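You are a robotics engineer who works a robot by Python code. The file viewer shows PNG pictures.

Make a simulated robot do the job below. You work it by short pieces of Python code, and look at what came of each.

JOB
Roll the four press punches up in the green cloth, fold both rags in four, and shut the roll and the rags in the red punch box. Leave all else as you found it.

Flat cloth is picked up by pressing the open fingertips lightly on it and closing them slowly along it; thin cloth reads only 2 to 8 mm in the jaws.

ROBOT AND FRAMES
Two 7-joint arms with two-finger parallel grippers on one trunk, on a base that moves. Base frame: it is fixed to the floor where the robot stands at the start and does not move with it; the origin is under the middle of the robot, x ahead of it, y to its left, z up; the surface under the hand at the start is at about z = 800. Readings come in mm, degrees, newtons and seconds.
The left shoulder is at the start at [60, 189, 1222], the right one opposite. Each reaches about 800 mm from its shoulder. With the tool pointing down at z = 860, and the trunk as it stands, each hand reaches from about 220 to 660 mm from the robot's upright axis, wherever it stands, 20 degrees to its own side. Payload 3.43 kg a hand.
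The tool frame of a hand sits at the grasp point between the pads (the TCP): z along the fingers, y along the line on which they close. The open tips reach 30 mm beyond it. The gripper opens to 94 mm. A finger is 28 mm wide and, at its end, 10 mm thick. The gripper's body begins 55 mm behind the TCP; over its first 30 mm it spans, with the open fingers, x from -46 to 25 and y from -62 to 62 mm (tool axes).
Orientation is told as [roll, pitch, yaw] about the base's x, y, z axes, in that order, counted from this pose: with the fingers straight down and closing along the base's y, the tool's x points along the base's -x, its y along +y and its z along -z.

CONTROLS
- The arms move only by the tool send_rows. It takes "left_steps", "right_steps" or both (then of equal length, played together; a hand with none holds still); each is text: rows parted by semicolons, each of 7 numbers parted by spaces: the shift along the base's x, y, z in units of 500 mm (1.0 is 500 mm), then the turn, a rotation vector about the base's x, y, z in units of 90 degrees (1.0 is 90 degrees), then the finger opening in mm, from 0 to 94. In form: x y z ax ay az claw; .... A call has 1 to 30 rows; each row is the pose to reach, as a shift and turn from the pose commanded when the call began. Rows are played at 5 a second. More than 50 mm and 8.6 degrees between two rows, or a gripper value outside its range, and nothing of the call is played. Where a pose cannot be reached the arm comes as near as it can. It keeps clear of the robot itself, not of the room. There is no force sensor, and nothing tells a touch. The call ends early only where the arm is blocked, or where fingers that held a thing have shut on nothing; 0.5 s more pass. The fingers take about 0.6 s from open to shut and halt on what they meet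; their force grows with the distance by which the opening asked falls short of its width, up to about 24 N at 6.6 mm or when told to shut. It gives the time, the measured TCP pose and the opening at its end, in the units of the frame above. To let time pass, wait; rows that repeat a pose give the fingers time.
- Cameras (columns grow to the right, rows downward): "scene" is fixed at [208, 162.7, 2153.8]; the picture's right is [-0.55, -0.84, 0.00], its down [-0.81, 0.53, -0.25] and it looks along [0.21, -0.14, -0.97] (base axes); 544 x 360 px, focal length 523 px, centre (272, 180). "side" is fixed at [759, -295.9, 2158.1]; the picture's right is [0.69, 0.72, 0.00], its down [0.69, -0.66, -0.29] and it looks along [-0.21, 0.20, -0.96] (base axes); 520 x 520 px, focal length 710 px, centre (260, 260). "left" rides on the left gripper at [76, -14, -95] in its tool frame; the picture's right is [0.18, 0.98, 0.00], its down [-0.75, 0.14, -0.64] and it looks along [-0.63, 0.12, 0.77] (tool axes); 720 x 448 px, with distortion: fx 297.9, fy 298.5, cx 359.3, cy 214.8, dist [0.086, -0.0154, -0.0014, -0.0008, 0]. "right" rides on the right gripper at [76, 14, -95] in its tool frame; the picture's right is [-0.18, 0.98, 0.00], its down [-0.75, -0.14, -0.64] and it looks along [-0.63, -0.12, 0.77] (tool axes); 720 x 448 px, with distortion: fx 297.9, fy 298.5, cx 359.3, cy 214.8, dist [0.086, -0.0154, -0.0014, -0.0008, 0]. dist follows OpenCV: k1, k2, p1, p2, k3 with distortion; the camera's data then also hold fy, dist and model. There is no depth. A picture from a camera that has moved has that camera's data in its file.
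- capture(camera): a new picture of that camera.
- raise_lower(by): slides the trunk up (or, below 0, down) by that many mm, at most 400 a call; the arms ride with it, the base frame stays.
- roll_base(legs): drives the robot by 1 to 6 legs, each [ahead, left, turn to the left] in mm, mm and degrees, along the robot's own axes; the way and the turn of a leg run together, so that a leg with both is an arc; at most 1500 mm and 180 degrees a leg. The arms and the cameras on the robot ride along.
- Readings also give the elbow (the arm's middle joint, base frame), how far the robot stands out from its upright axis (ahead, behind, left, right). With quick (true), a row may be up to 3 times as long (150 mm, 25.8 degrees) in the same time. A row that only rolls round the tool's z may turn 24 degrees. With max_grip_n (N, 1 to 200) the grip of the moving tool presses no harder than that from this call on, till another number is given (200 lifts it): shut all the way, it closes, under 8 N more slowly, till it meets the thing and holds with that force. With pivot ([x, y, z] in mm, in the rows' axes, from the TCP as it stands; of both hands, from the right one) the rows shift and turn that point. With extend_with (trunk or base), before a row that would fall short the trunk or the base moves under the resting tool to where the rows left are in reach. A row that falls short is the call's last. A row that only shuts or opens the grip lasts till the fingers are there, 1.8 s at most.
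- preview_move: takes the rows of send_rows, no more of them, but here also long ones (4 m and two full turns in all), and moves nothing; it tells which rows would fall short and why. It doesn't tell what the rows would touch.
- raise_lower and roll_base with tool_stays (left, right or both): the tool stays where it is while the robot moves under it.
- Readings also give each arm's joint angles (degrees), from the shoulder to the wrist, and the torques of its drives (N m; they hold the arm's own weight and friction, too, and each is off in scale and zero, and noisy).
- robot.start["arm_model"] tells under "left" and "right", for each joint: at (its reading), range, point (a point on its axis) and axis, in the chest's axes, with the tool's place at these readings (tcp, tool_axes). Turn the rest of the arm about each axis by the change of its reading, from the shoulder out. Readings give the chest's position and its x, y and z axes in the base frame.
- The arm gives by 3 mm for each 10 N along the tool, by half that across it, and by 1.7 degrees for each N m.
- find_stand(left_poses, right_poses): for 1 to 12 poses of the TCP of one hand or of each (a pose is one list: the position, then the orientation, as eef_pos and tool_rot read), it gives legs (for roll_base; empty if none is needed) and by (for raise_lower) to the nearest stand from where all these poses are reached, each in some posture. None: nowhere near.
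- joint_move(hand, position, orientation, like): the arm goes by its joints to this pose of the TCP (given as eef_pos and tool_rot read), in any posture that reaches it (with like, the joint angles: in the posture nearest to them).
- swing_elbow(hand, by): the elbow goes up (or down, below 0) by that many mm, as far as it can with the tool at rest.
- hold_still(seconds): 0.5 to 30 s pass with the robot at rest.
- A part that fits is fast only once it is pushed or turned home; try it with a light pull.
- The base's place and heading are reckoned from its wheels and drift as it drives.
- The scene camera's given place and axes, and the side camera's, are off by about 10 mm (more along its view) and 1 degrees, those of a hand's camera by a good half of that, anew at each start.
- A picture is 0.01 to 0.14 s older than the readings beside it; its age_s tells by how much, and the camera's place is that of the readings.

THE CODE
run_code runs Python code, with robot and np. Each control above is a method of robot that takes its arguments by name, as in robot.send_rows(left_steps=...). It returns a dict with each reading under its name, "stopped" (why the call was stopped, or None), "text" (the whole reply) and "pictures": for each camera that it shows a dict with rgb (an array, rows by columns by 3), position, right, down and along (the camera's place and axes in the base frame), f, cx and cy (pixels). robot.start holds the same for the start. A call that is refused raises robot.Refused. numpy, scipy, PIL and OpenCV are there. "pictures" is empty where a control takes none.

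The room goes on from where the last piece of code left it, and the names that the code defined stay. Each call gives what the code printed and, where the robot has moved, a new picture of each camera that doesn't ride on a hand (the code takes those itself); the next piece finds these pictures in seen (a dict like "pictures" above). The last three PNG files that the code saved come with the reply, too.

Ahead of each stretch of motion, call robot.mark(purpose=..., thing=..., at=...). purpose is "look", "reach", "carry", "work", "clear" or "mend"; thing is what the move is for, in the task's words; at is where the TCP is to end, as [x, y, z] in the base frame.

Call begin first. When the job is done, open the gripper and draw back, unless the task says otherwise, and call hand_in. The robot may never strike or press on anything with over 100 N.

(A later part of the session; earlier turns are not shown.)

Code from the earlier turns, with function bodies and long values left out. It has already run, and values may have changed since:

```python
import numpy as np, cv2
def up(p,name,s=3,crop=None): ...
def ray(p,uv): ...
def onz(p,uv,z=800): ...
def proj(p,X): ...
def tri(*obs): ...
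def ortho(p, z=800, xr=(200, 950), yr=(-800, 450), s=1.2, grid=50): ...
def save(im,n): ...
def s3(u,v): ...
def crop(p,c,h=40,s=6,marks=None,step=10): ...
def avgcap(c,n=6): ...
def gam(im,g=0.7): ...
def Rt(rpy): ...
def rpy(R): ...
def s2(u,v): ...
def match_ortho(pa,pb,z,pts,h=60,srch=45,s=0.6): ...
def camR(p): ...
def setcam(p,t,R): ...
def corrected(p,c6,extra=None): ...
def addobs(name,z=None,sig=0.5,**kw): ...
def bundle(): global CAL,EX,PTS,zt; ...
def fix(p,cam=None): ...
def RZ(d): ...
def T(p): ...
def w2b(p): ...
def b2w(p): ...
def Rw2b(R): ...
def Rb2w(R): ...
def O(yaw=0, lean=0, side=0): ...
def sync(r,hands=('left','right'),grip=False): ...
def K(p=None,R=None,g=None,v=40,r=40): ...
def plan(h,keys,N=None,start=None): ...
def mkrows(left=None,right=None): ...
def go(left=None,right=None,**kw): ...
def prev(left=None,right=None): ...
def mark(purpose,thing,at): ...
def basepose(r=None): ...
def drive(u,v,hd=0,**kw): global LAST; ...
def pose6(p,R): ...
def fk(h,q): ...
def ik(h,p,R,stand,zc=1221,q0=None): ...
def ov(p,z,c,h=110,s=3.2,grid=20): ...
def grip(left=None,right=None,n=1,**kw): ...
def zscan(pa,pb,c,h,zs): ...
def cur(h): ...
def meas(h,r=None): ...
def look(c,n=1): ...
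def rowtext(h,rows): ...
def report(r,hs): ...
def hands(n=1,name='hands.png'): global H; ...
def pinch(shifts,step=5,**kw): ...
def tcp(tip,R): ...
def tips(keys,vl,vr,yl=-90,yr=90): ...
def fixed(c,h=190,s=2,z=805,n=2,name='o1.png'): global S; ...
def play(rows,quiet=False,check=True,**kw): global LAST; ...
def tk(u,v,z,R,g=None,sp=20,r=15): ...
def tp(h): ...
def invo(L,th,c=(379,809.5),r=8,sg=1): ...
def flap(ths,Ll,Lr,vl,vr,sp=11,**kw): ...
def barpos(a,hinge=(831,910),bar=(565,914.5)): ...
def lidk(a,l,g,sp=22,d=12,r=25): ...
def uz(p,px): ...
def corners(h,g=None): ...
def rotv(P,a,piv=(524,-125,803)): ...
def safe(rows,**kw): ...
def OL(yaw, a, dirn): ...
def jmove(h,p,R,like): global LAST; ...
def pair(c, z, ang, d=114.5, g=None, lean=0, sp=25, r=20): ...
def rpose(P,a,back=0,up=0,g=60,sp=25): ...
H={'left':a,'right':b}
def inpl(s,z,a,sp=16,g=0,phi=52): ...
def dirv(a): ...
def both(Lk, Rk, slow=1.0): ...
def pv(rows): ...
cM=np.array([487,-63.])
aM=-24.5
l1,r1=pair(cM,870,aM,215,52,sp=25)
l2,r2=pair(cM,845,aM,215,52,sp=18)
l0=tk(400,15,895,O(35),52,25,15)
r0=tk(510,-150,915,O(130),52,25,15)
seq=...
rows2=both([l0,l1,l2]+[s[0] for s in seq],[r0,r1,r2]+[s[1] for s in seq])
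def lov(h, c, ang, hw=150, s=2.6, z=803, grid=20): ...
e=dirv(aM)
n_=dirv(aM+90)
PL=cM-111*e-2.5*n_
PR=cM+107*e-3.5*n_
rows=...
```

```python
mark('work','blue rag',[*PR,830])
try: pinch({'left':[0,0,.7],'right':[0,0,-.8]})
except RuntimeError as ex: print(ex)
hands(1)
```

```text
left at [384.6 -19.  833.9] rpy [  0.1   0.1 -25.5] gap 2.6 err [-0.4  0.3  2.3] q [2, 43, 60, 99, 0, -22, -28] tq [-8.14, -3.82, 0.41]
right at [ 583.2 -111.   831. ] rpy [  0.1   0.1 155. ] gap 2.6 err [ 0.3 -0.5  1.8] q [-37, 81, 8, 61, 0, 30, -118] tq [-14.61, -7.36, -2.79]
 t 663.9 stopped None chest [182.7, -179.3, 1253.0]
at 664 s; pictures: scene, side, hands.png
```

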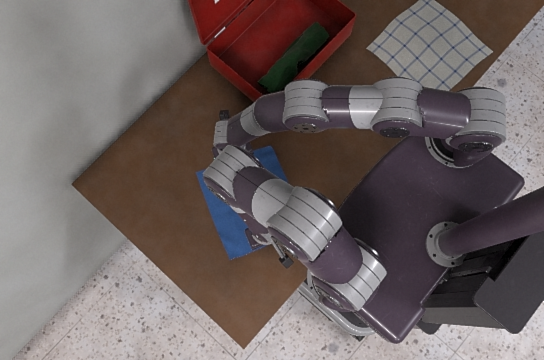

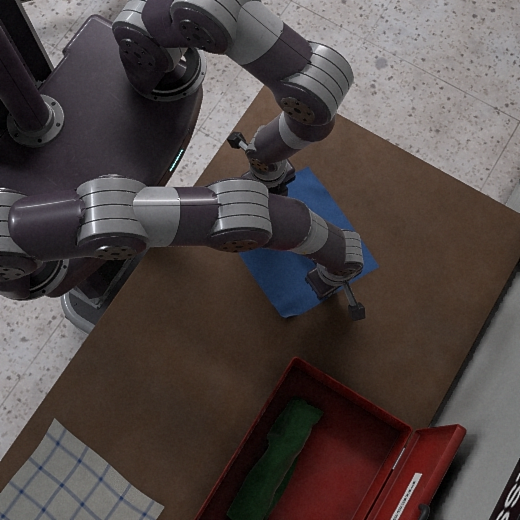

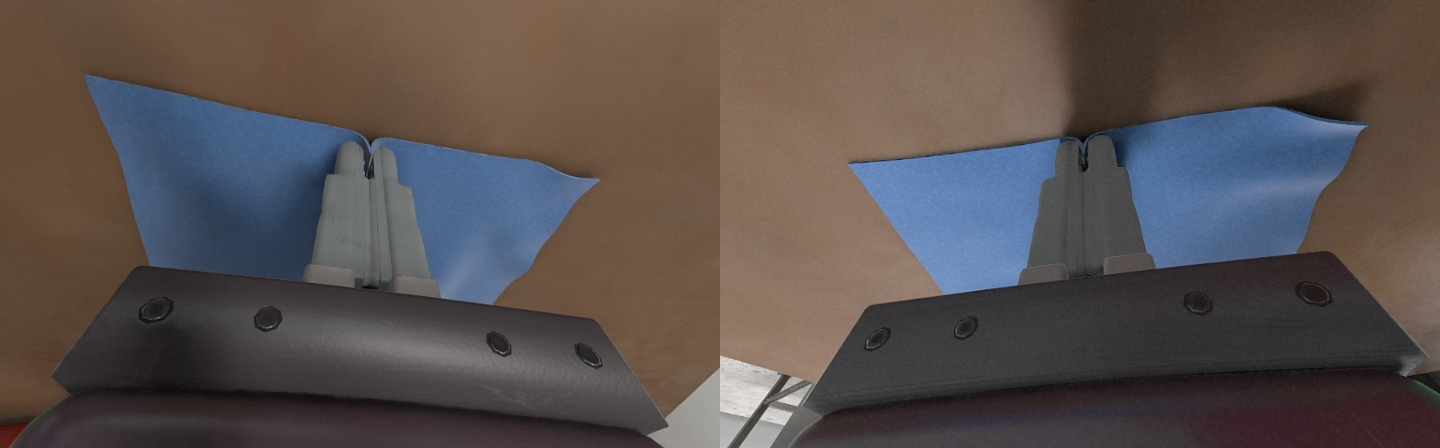

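```python
c0=(PL+PR)/2;dM=218
seq=[pair(c0+[3,0],835,aM,dM,0,sp=12),pair(c0+[14,0],880,aM+4,dM,0,sp=14),pair((520,-64),932,-8,dM,0,sp=14),pair((527,-64),932,0,dM,0,sp=14)]
rows=both([s[0] for s in seq],[s[1] for s in seq]);pv(rows)
mark('work','blue rag',seq[-1][1]['p'])
safe(rows)
hands(1);sd=look('side');sc=look('scene')
save(np.hstack([crop(gam(sd['rgb'],.7),(310,240),(90,90),5,step=20),crop(gam(sc['rgb'],.8),(240,180),(90,90),5,step=20)]),'c1.png')
```

```text
14 rows: every row is in reach
[218, 218, 218, 218, 218, 218, 218, 217, 217, 217, 217, 218, 218, 218]
left at [417.8 -63.2 961.6] rpy [ 0.2  0.  -0.2] gap 2.6 err [-0.2  0.8 -0.4] q [-10, 15, 52, 116, 5, -3, 5] tq [-9.18, -6.49, -1.5]
right at [635.7 -64.2 962.2] rpy [  -0.2    0.2 -179.7] gap 2.6 err [-0.3 -0.2  0.2] q [-37, 75, 0, 53, 0, 52, -143] tq [-17.36, -10.11, -5.5]
 t 669.8 stopped None chest [183.6, -178.8, 1253.1]
at 671 s; pictures: scene, side, hands.png, c1.png
```

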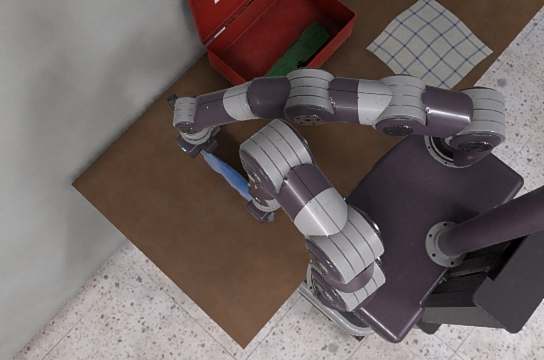

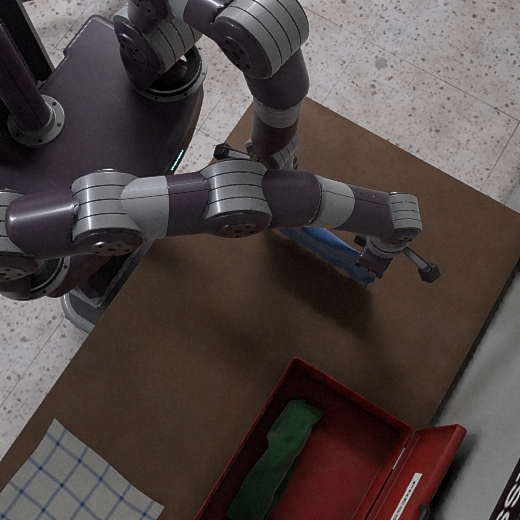

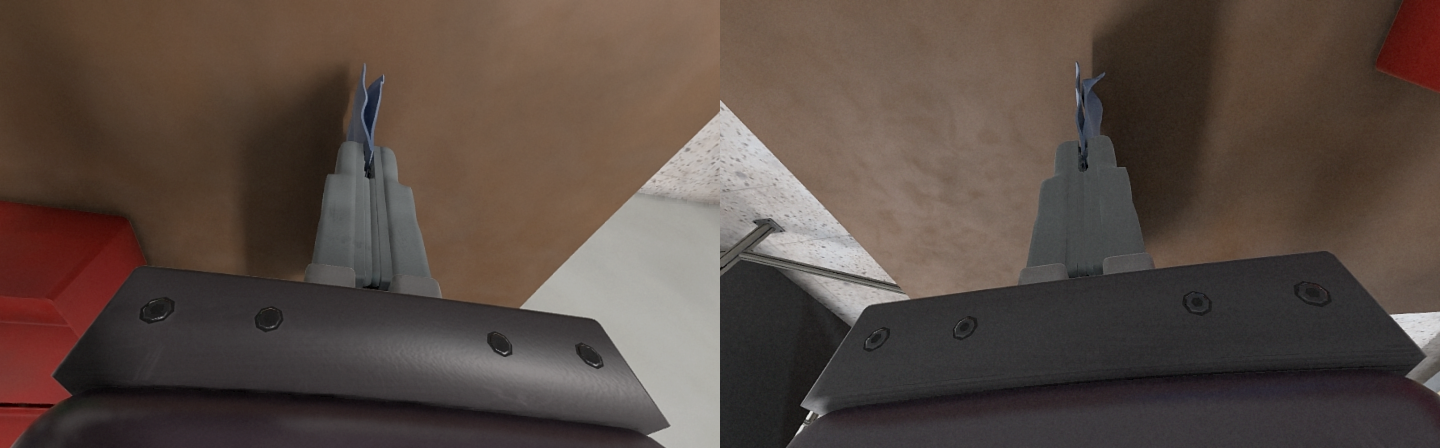

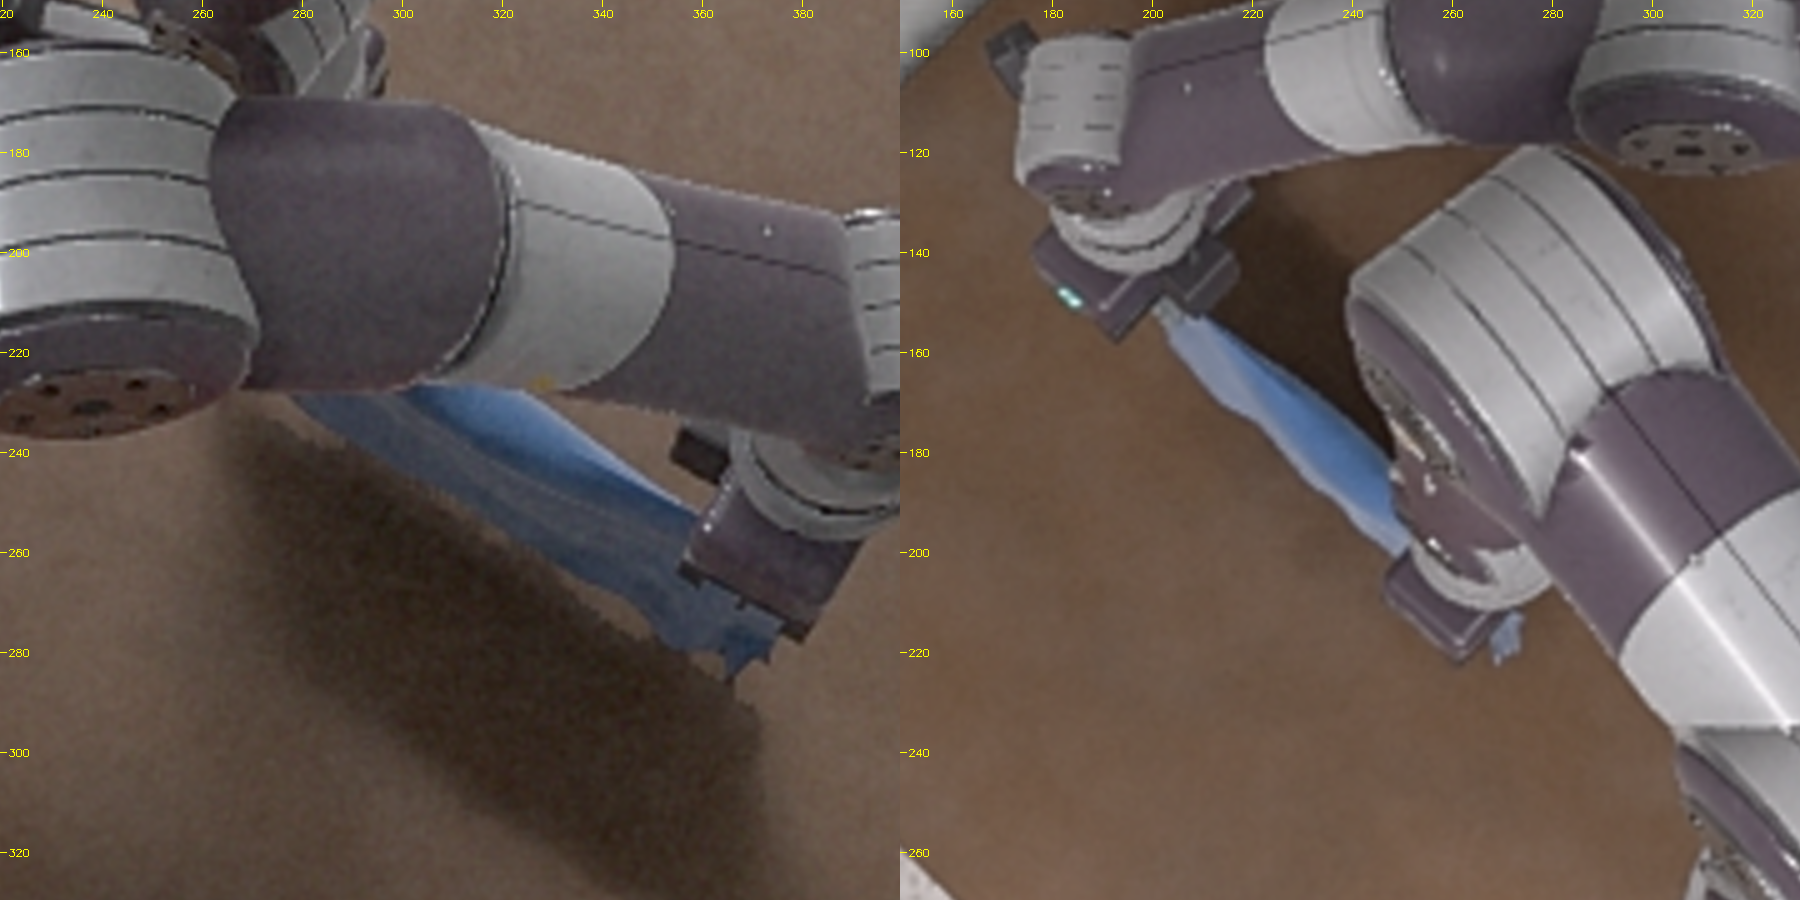

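```python
seq=[pair((527,-190),930,0,dM,0,sp=18,r=12),pair((527,-185),905,0,dM,0,sp=12,r=12),pair((527,-138),860,0,dM,0,sp=14),pair((527,-100),822,0,dM,0,sp=12,r=8),pair((527,-90),812,0,dM,0,sp=8,r=5)]
rows=both([s[0] for s in seq],[s[1] for s in seq]);pv(rows)
mark('work','blue rag',seq[-1][1]['p'])
safe(rows)
hands(1,'h0.png')
seq=[pair((527,-82),815,0,dM,30,sp=6,r=4),pair((527,-70),850,0,dM,40,sp=14,r=12)]
l3=tk(412,-40,895,O(-40),42,22,15);r3=tk(560,-170,900,O(145),42,22,15)
rows=both([s[0] for s in seq]+[l3],[s[1] for s in seq]+[r3]);pv(rows)
mark('clear','blue rag',r3['p'])
safe(rows)
hands(1);fixed((520,-120),h=200,s=2.2,z=806,n=2)
```

```text
21 rows: every row is in reach
[218, 218, 218, 218, 218, 218, 218, 218, 218, 218, 218, 218, 218, 218, 218, 218, 218, 218, 218, 218, 218]
left at [417.6 -89.3 842.3] rpy [ 0.2  0.2 -0.3] gap 2.6 err [-0.4  0.7  0.3] q [-16, 29, 76, 80, 2, -5, 14] tq [-9.83, -6.03, -1.38]
right at [635.9 -90.2 842.6] rpy [   0.     0.1 -179.8] gap 2.6 err [-0.1 -0.2  0.6] q [-35, 93, 0, 40, 0, 47, -145] tq [-16.38, -9.13, -4.3]
 t 675.8 stopped None chest [183.6, -178.9, 1253.1]
11 rows: every row is in reach
[218, 218, 218, 218, 211, 202, 196, 193, 192, 195, 197]
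left at [411.4 -39.2 925.2] rpy [  0.3   0.1 -40.2] gap 41.0 err [-0.6  0.8  0.2] q [-4, 14, 67, 104, 4, -5, -41] tq [-8.74, -6.58, -1.88]
right at [ 561.7 -169.7  930.7] rpy [ -0.1   0.1 145. ] gap 40.6 err [1.7 0.3 0.7] q [-32, 54, 18, 84, 0, 24, -113] tq [-13.99, -8.58, -3.16]
 t 679.3 stopped None chest [183.6, -179.0, 1253.1]
at 679 s; pictures: scene, side, h0.png, hands.png, o1.png
```

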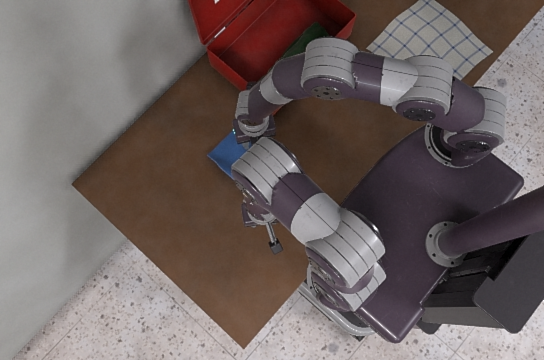

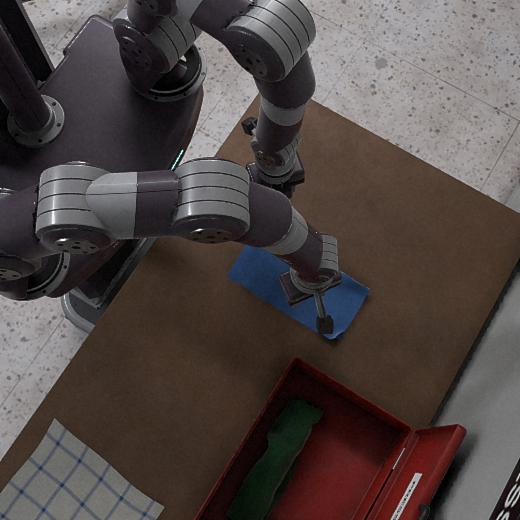

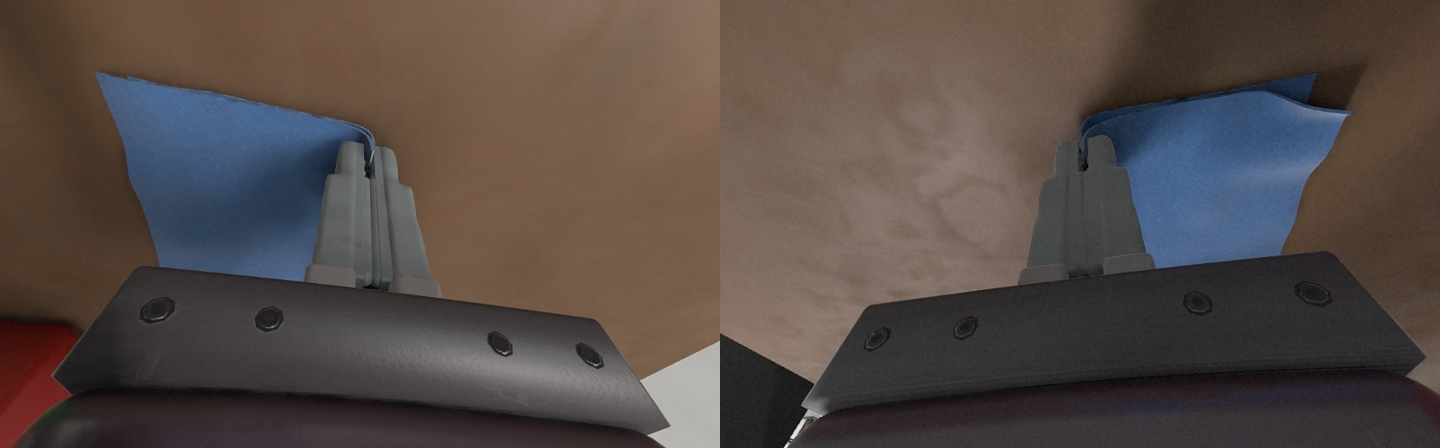

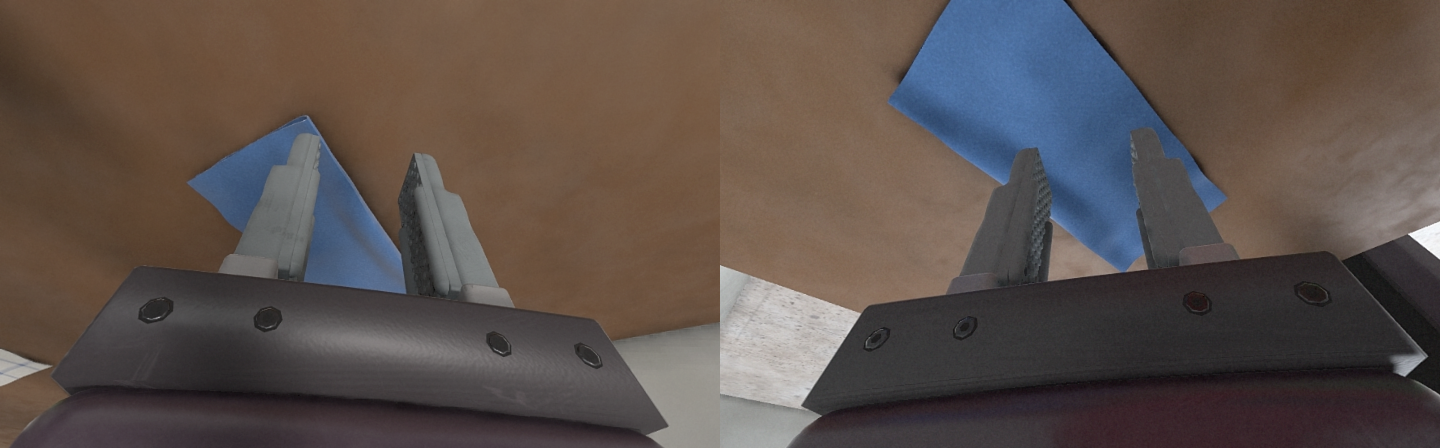

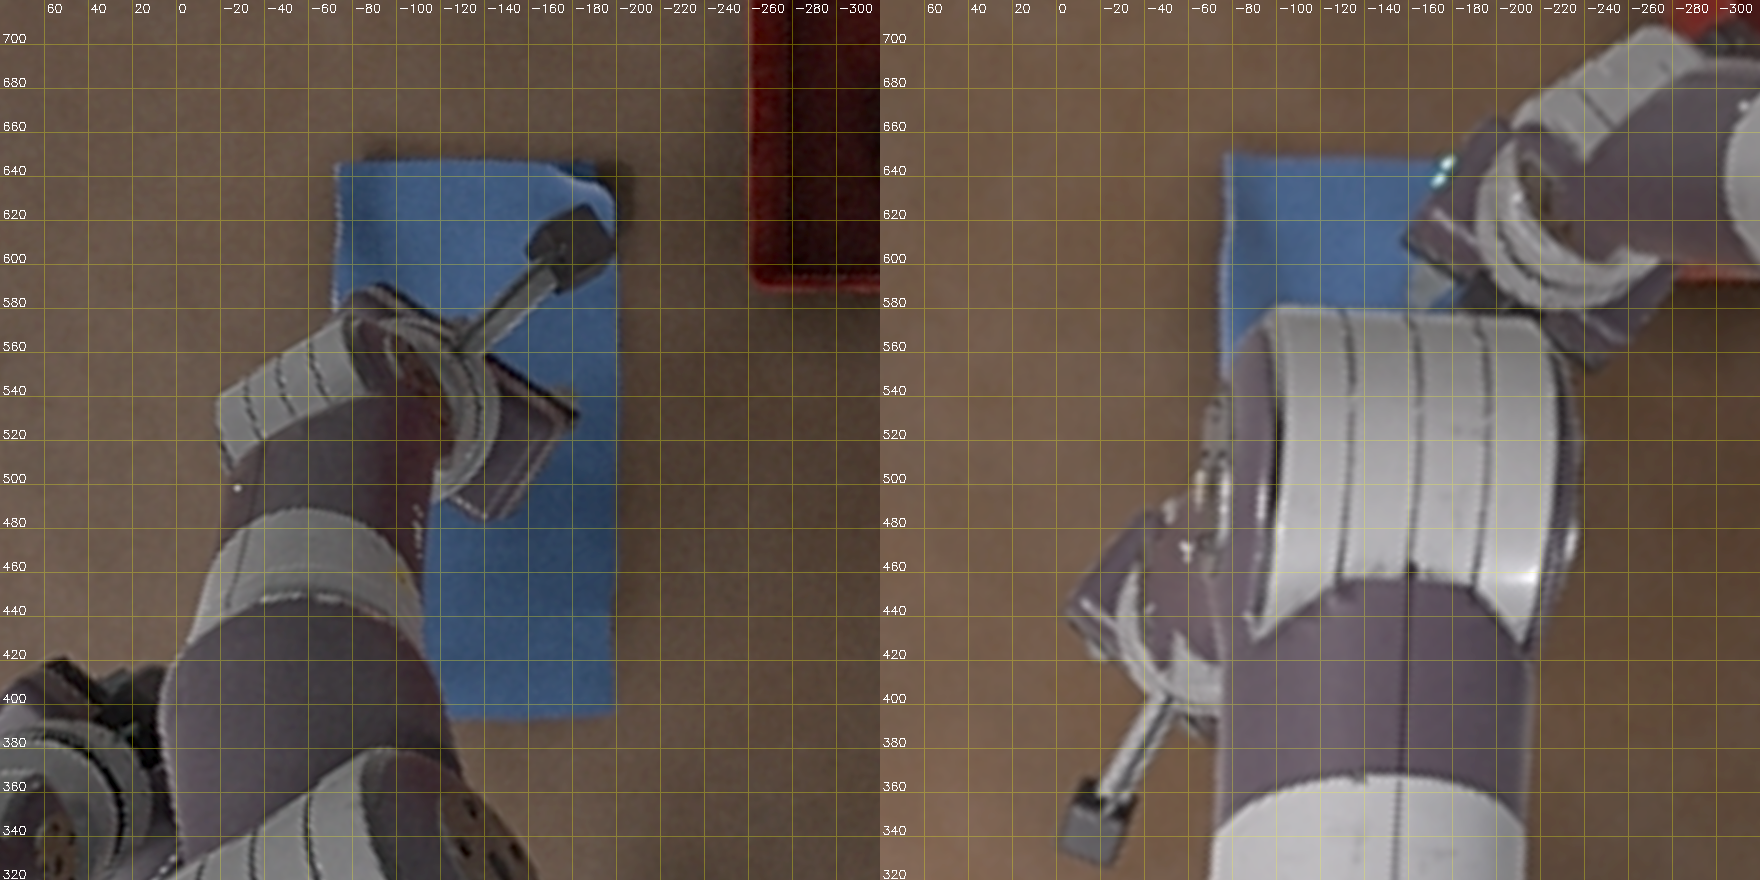

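```python
L=H['left'];R_=H['right']
print(onz(L,(306,116),804),onz(L,(188,183),804),onz(R_,(507,201),804),onz(R_,(404,272),804))
l0=tk(410,-50,885,O(-70),42,22,15);r0=tk(470,-205,890,O(112),42,22,15)
l1,r1=pair((413,-134),868,-90,124,42,lean=1,sp=20);l2,r2=pair((413,-134),838,-90,114.5,42,lean=1.3,sp=12)
rows=both([l0,l1,l2],[r0,r1,r2]);pv(rows)
seq=[pair((434,-134),802,-90,114.5,0,lean=1.3),pair((445,-134),860,-90,114.5,0),pair((520,-134),960,-90,114.5,0),pair((600,-134),1040,-90,114.5,0),pair((610,-150),1145,-90,114.5,0,lean=15)]
pv(both([l0,l1,l2]+[s[0] for s in seq],[r0,r1,r2]+[s[1] for s in seq]))
```

```text
[400.6 -78.9 804. ] [ 399.8 -199.1  804. ] [ 401.2 -193.4  804. ] [390.5 -61.3 804. ]
11 rows: every row is in reach
[192, 182, 175, 169, 163, 150, 137, 125, 120, 116, 114]
29 rows: every row is in reach
[192, 183, 175, 170, 164, 152, 138, 127, 121, 117, 115, 114, 114, 114, 114, 114, 114, 114, 114, 114, 114, 114, 114, 114, 114, 114, 115, 114, 114]
at 679 s; pictures: scene, side
```

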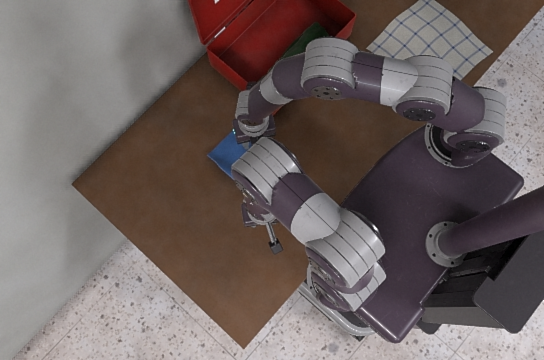

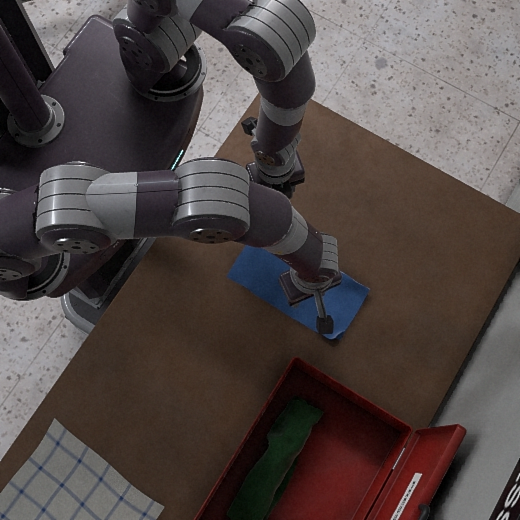

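```python
l1,r1=pair((413,-134),868,-90,124,42,lean=0,sp=20);l2,r2=pair((413,-134),836,-90,114.5,42,lean=0,sp=12)
rows=both([l0,l1,l2],[r0,r1,r2])
mark('reach','blue rag',r2['p'])
safe(rows)
hands(2)
save(np.hstack([lov('left',(430,-134),0,100,4.4,804,10),lov('right',(430,-134),0,100,4.4,804,10)]),'o1.png')
```

```text
left at [412.6 -76.5 866. ] rpy [  0.1   0.3 -90.3] gap 41.0 err [-0.4  0.3  0. ] q [-14, 29, 67, 94, 2, -10, -79] tq [-9.04, -5.6, -0.98]
right at [ 413.4 -191.1  866.9] rpy [-0.1  0.1 90. ] gap 40.6 err [0.4 0.1 0.9] q [-44, 51, 31, 102, 3, -4, -49] tq [-12.28, -6.0, -0.41]
 t 682.0 stopped None chest [183.3, -179.3, 1253.4]
at 682 s; pictures: scene, side, hands.png, o1.png
```

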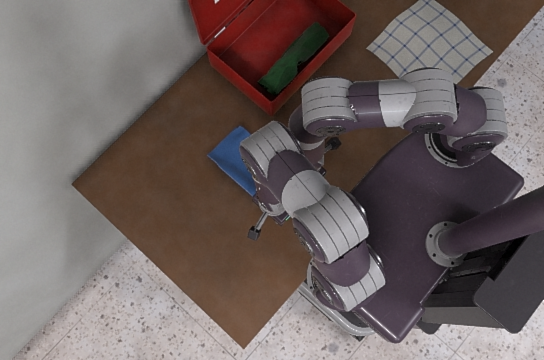

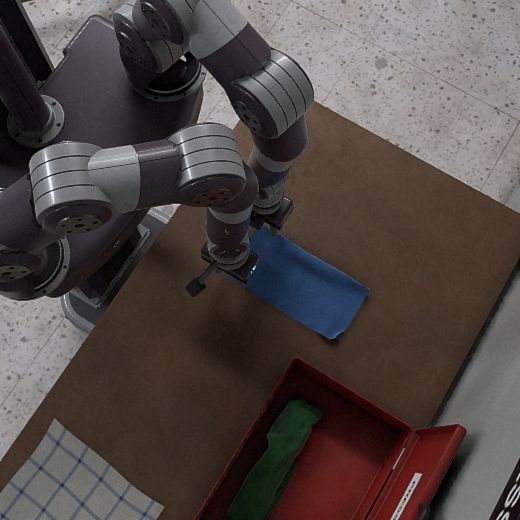

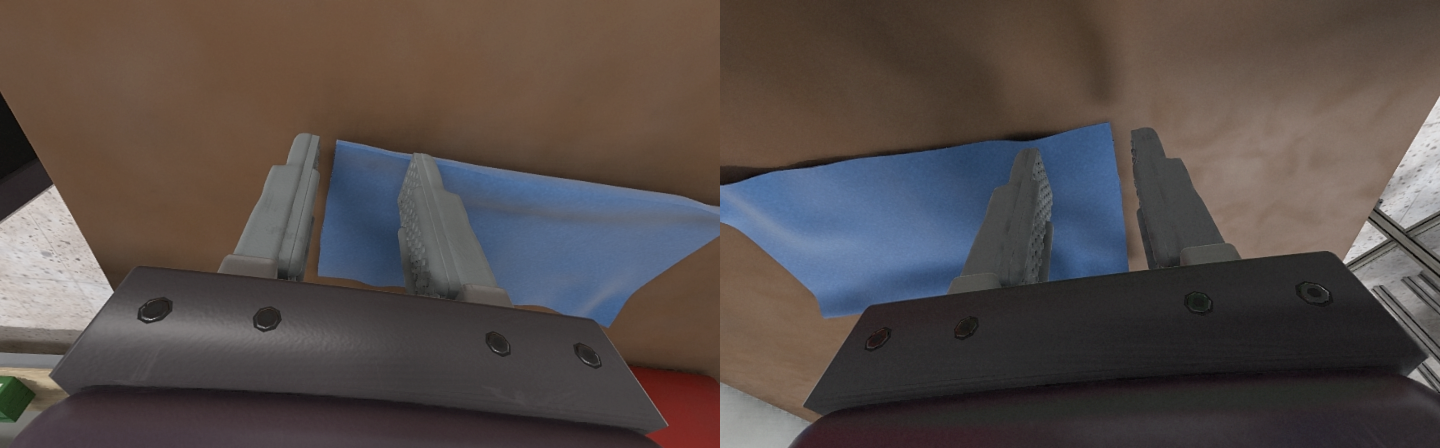

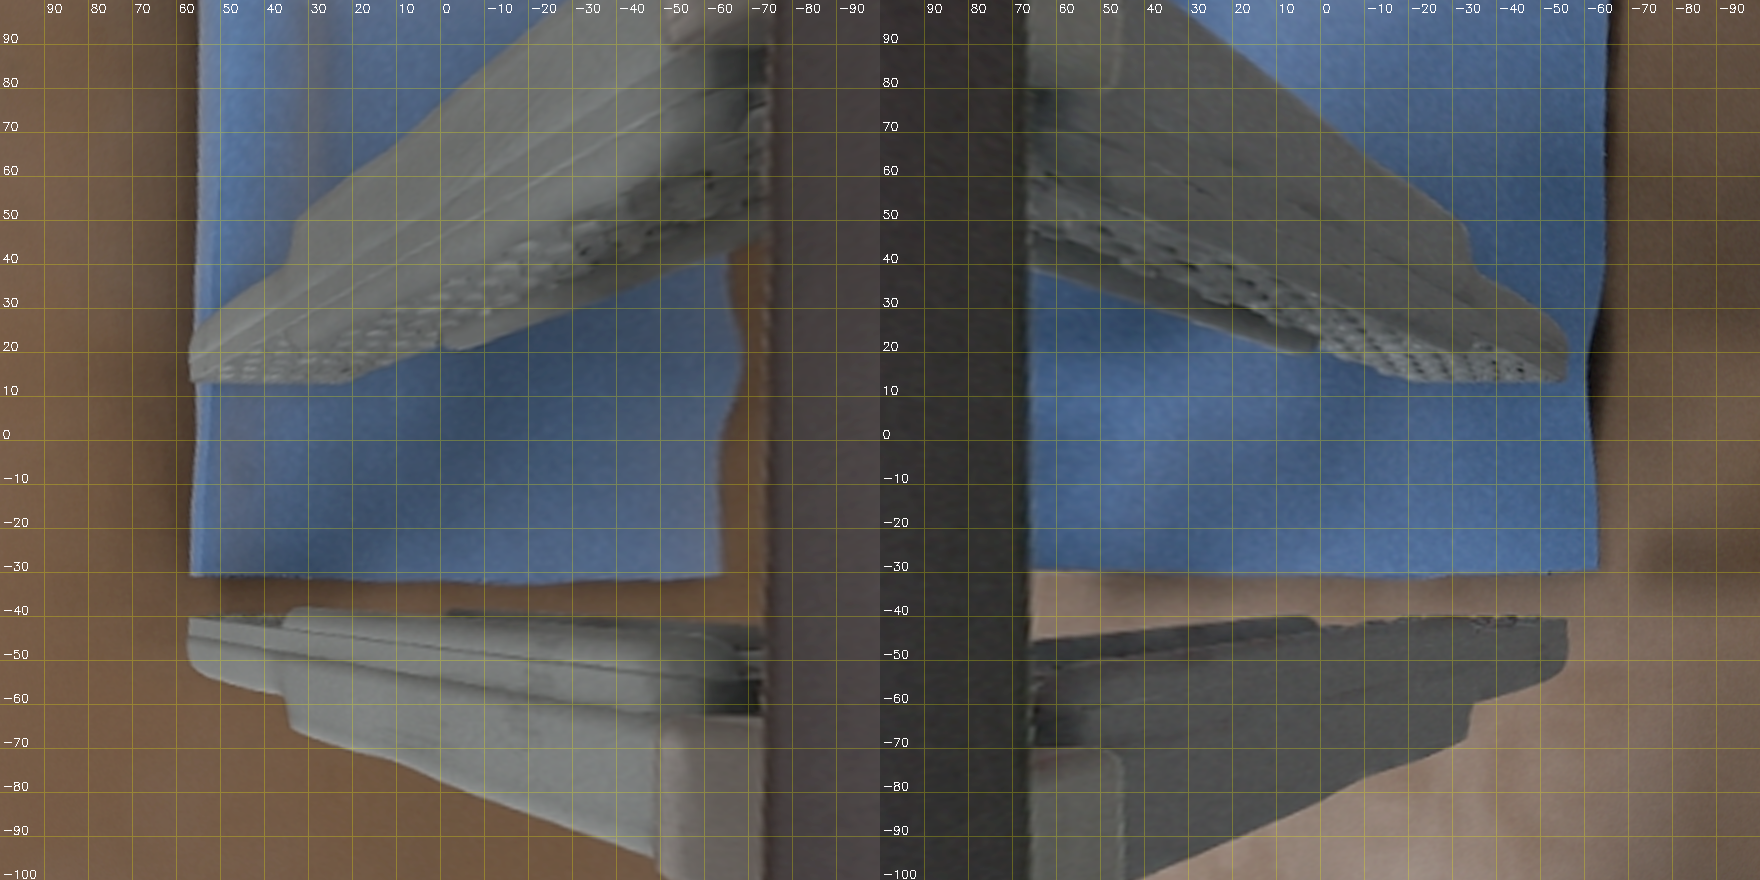

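```python
def pairT(c,z,ang,d=114.5,g=None,lean=0,sp=25,r=20,zr=None):
    a,b=pair(c,z,ang,d,g,lean,sp,r)
    if zr is not None: b['p'][2]+=zr-z
    return a,b
s1=pairT((416.5,-131),812,-90,114.5,46,1.0,12,3);s2=pairT((416.5,-131),801.8,-90,114.5,46,1.0,4,3,zr=800.5)
rows=both([s1[0],s2[0]],[s1[1],s2[1]])
mark('reach','blue rag',s2[1]['p'])
safe(rows)
hands(1)
save(np.hstack([crop(gam(H['left']['rgb'],.8),(365,160),(110,70),4,step=20),crop(gam(H['right']['rgb'],.8),(365,160),(110,70),4,step=20)]),'c1.png')
```

```text
left at [416.  -73.5 832.8] rpy [  1.4   0.  -90.5] gap 47.0 err [0.  0.3 1. ] q [-13, 37, 68, 87, 2, -13, -79] tq [-9.98, -5.26, -0.09]
right at [ 417.3 -188.2  832.5] rpy [-1.  0. 90.] gap 46.7 err [1.3 0.  2. ] q [-44, 58, 31, 96, 7, -6, -53] tq [-10.52, -5.32, -0.29]
 t 683.5 stopped None chest [182.7, -179.1, 1253.7]
at 684 s; pictures: scene, side, hands.png, c1.png
```

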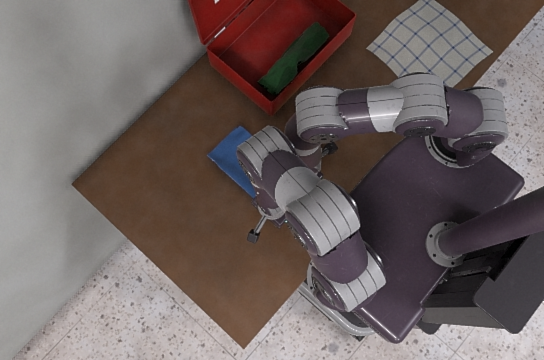

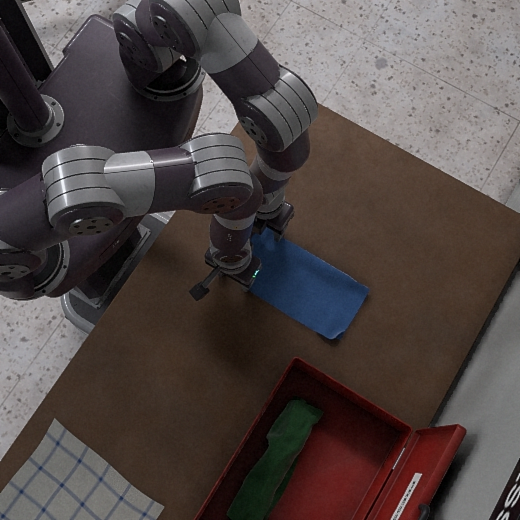

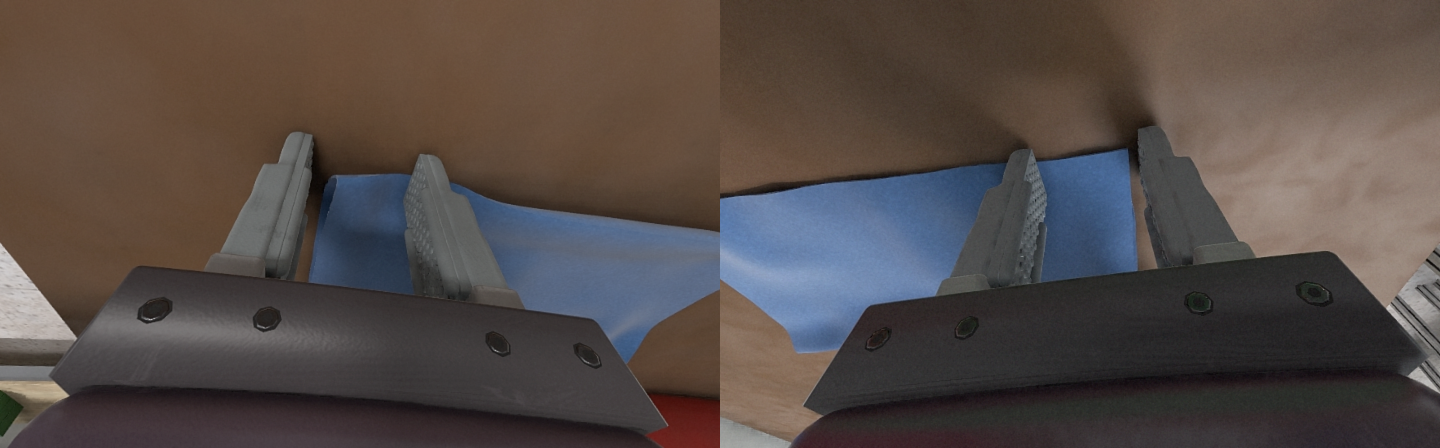

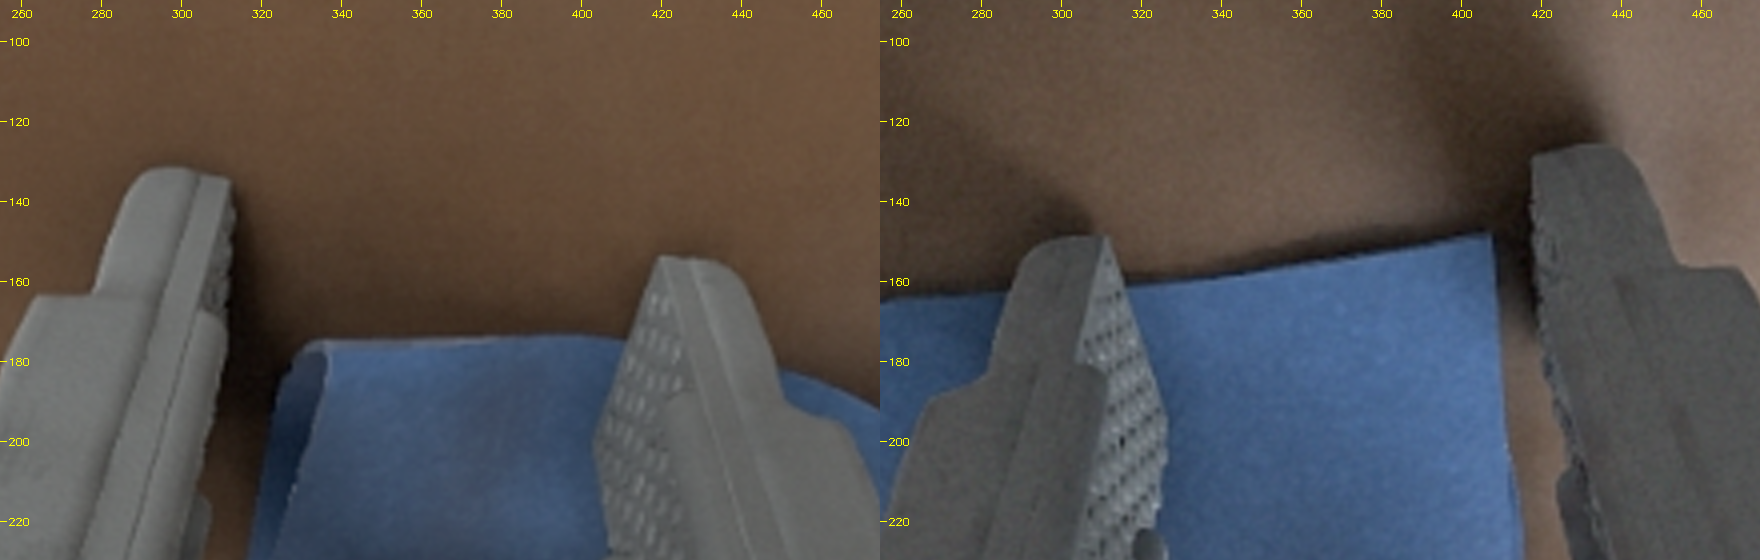

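```python
mark('work','blue rag',cur('right')[0]+[23,0,0])
try: pinch({'left':[22,0,-.9],'right':[22,0,0.0]},step=4)
except RuntimeError as ex: print(ex)
hands(1)
save(np.hstack([crop(gam(H['left']['rgb'],.8),(365,160),(110,70),4,step=20),crop(gam(H['right']['rgb'],.8),(365,160),(110,70),4,step=20)]),'c1.png')
```

```text
left at [437.1 -73.6 833. ] rpy [  1.4   0.  -90.4] gap 12.5 err [-0.9  0.2  2.1] q [-12, 38, 66, 85, 2, -10, -81] tq [-8.59, -6.04, -2.02]
right at [ 438.5 -187.9  832.4] rpy [-1.2  0.3 90. ] gap 4.8 err [0.5 0.4 1.9] q [-42, 62, 24, 97, 15, -4, -63] tq [-11.48, -5.43, -0.67]
 t 686.8 stopped None chest [182.4, -179.8, 1253.5]
at 687 s; pictures: scene, side, hands.png, c1.png
```

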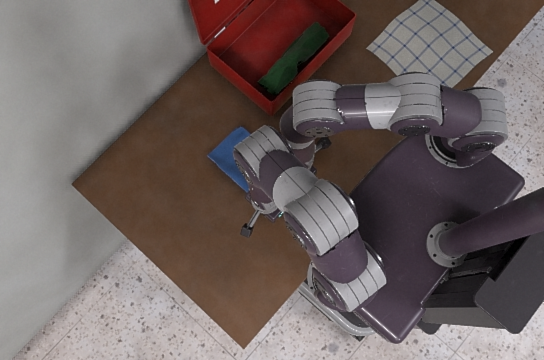

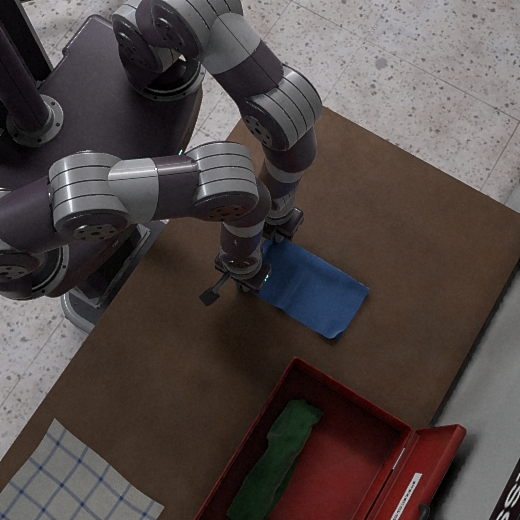

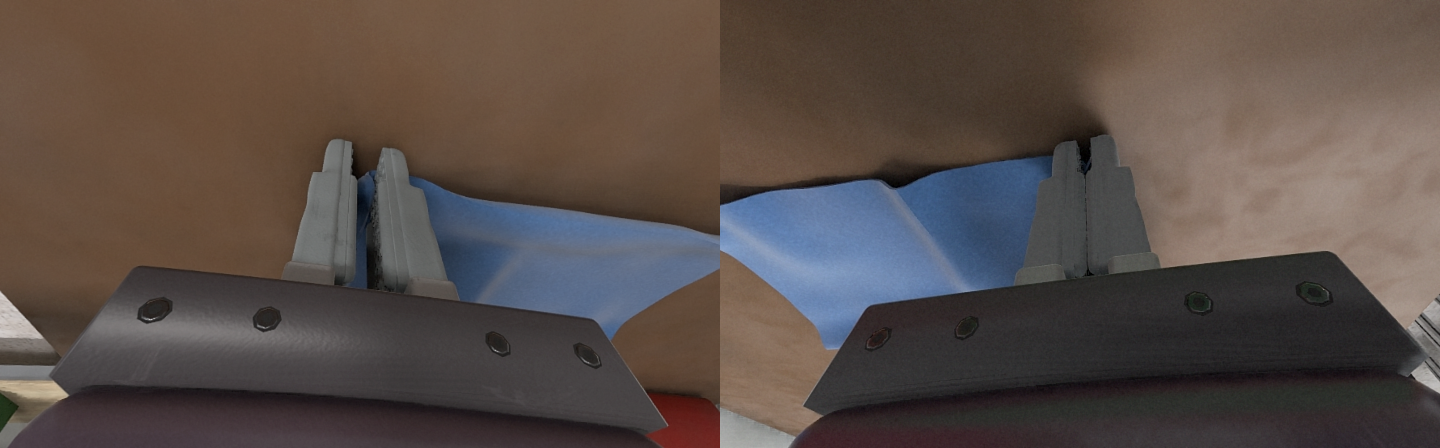

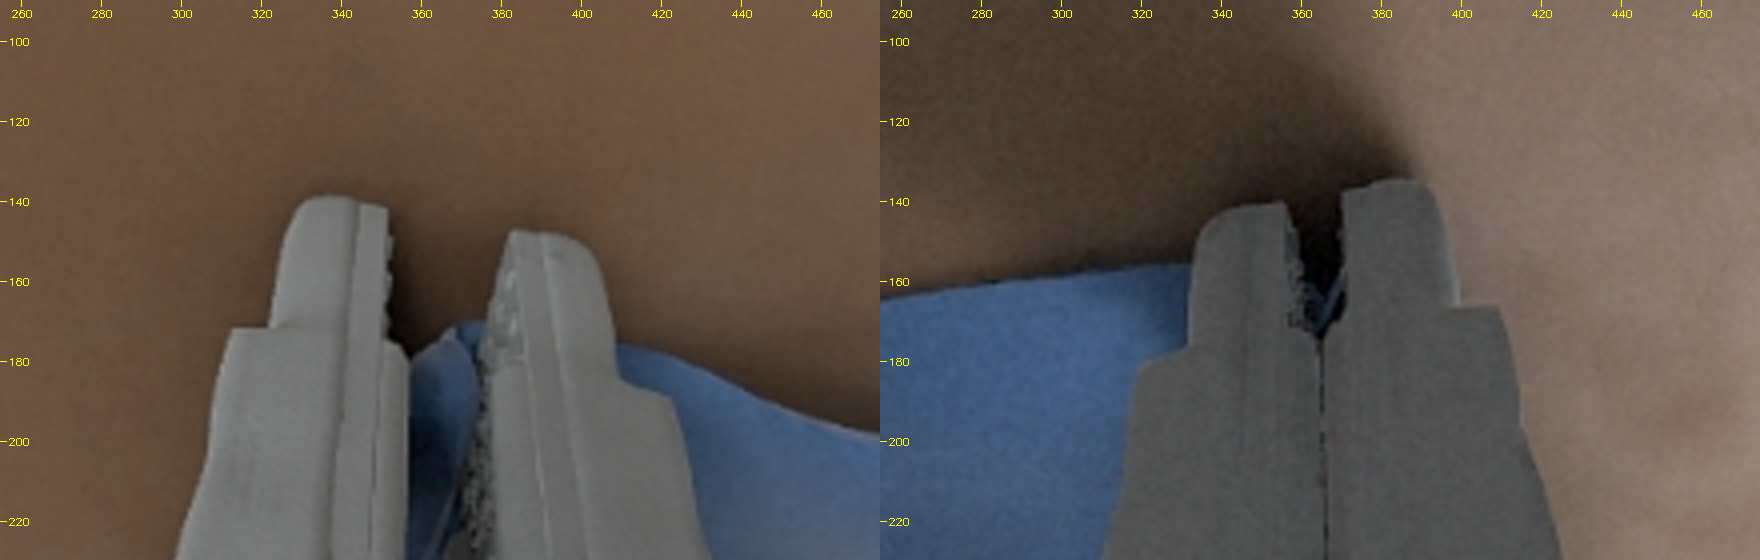

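```python
seq=[pair((439,-131),815,-90,114.5,0,0,sp=6,r=4),pair((452,-131),865,-90,114.5,0,0,sp=12)]
rows=both([s[0] for s in seq],[s[1] for s in seq])
mark('carry','blue rag',seq[-1][1]['p'])
safe(rows)
hands(1)
save(np.hstack([crop(gam(H['left']['rgb'],.8),(385,160),(110,70),4,step=20),crop(gam(H['right']['rgb'],.8),(345,160),(110,70),4,step=20)]),'c1.png')
```

```text
left at [451.9 -73.3 894.4] rpy [  0.    0.  -90.3] gap 12.5 err [-0.1  0.5 -0.6] q [-11, 28, 58, 96, 1, -3, -81] tq [-10.17, -6.5, -1.5]
right at [ 452.4 -187.6  896.2] rpy [ 0.1  0.2 89.8] gap 4.8 err [0.4 0.7 1.2] q [-39, 53, 20, 105, -2, 2, -48] tq [-12.07, -6.57, -1.29]
 t 689.2 stopped None chest [183.5, -178.9, 1254.8]
at 689 s; pictures: scene, side, hands.png, c1.png
```

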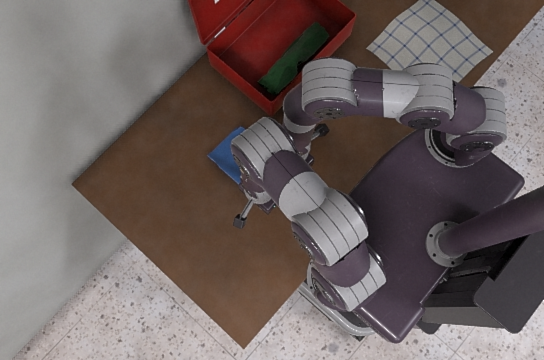

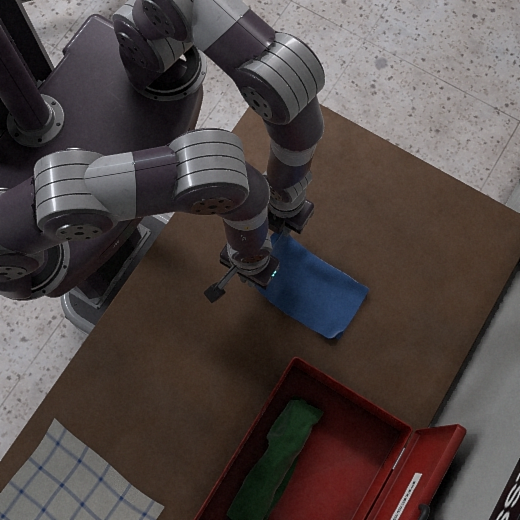

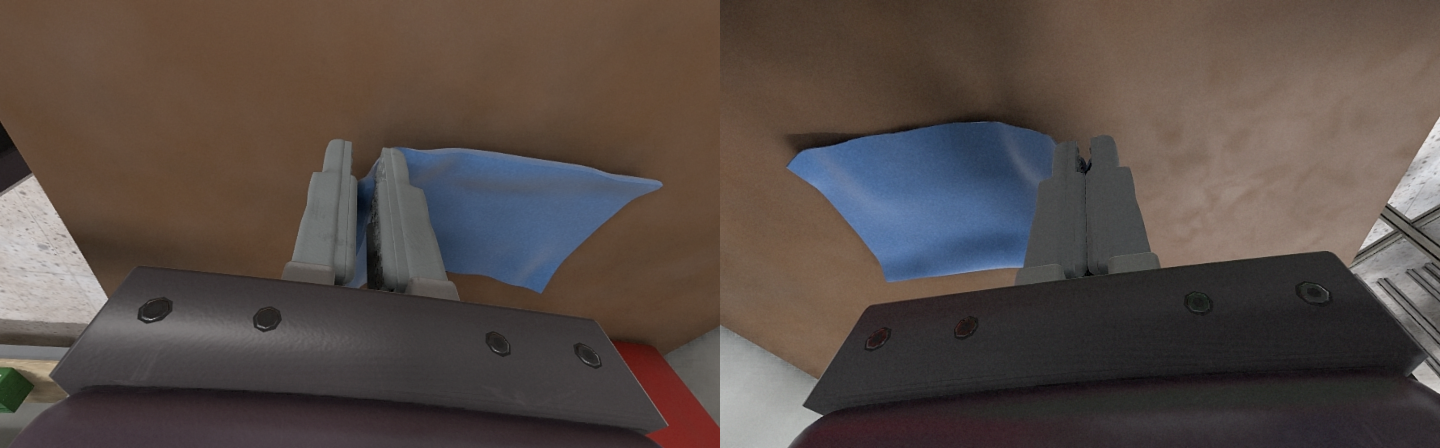

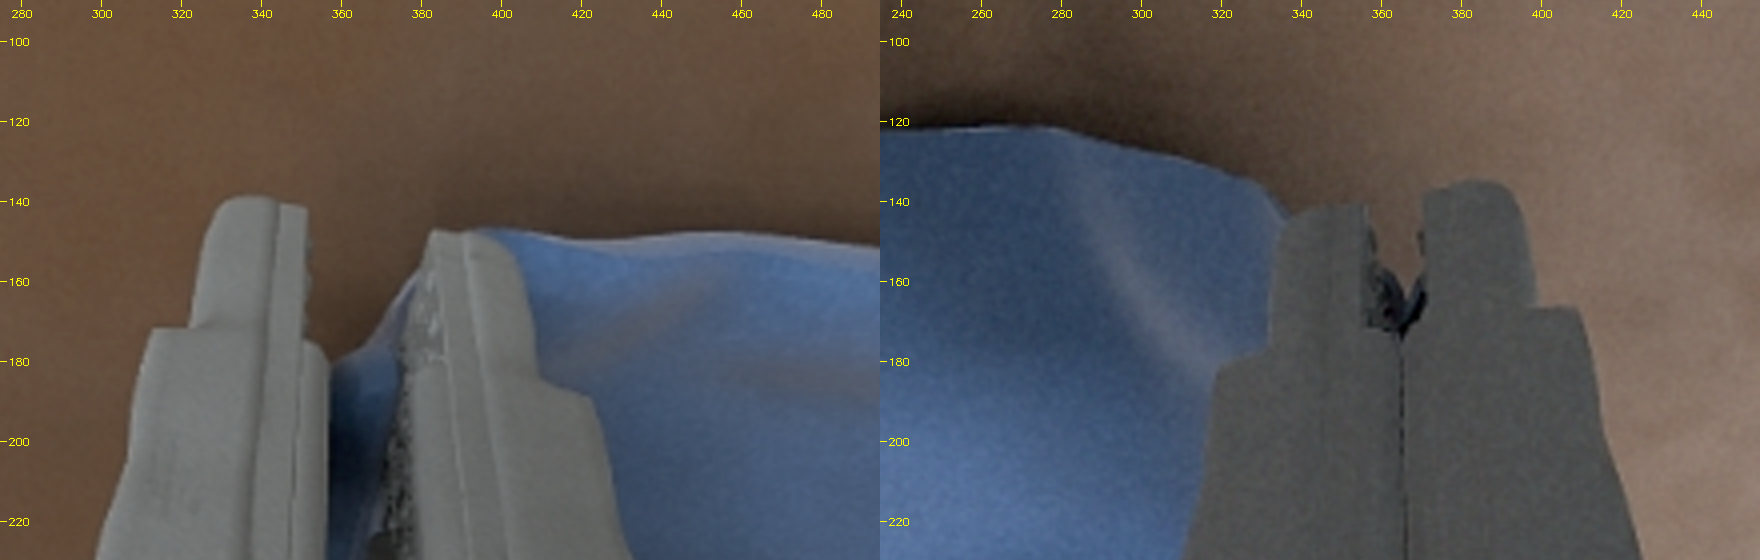

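```python
seq=[pair((520,-131),958,-90,114.5,0,0,sp=18),pair((600,-135),1025,-90,114.5,0,4,sp=18),pair((628,-160),1085,-90,114.5,0,12,sp=16),pair((640,-212),1146,-90,114.5,0,18,sp=14)]
rows=both([s[0] for s in seq],[s[1] for s in seq]);pv(rows)
mark('carry','blue rag',seq[-1][1]['p'])
safe(rows)
hands(1);sd=look('side');sc=look('scene')
save(np.hstack([crop(gam(sd['rgb'],.7),(330,330),(90,90),5,step=20),crop(gam(sc['rgb'],.8),(240,110),(90,90),5,step=20)]),'c1.png')
```

```text
24 rows: every row is in reach
[115, 115, 115, 115, 115, 114, 115, 115, 114, 114, 115, 115, 114, 114, 114, 114, 114, 114, 114, 115, 114, 115, 114, 114]
left at [ 629.8 -154.3 1173.9] rpy [ 18.3   0.4 -90.1] gap 12.5 err [-0.9  0.5 -0.6] q [-19, 11, 29, 90, -12, 33, -62] tq [-10.67, -9.59, -5.56]
right at [ 631.4 -268.8 1175.4] rpy [-17.9   0.1  89.9] gap 4.8 err [0.7 0.5 0.9] q [-19, 24, 5, 104, -12, 31, -61] tq [-11.27, -8.16, -5.01]
 t 695.2 stopped None chest [184.0, -179.8, 1257.8]
at 695 s; pictures: scene, side, hands.png, c1.png
```

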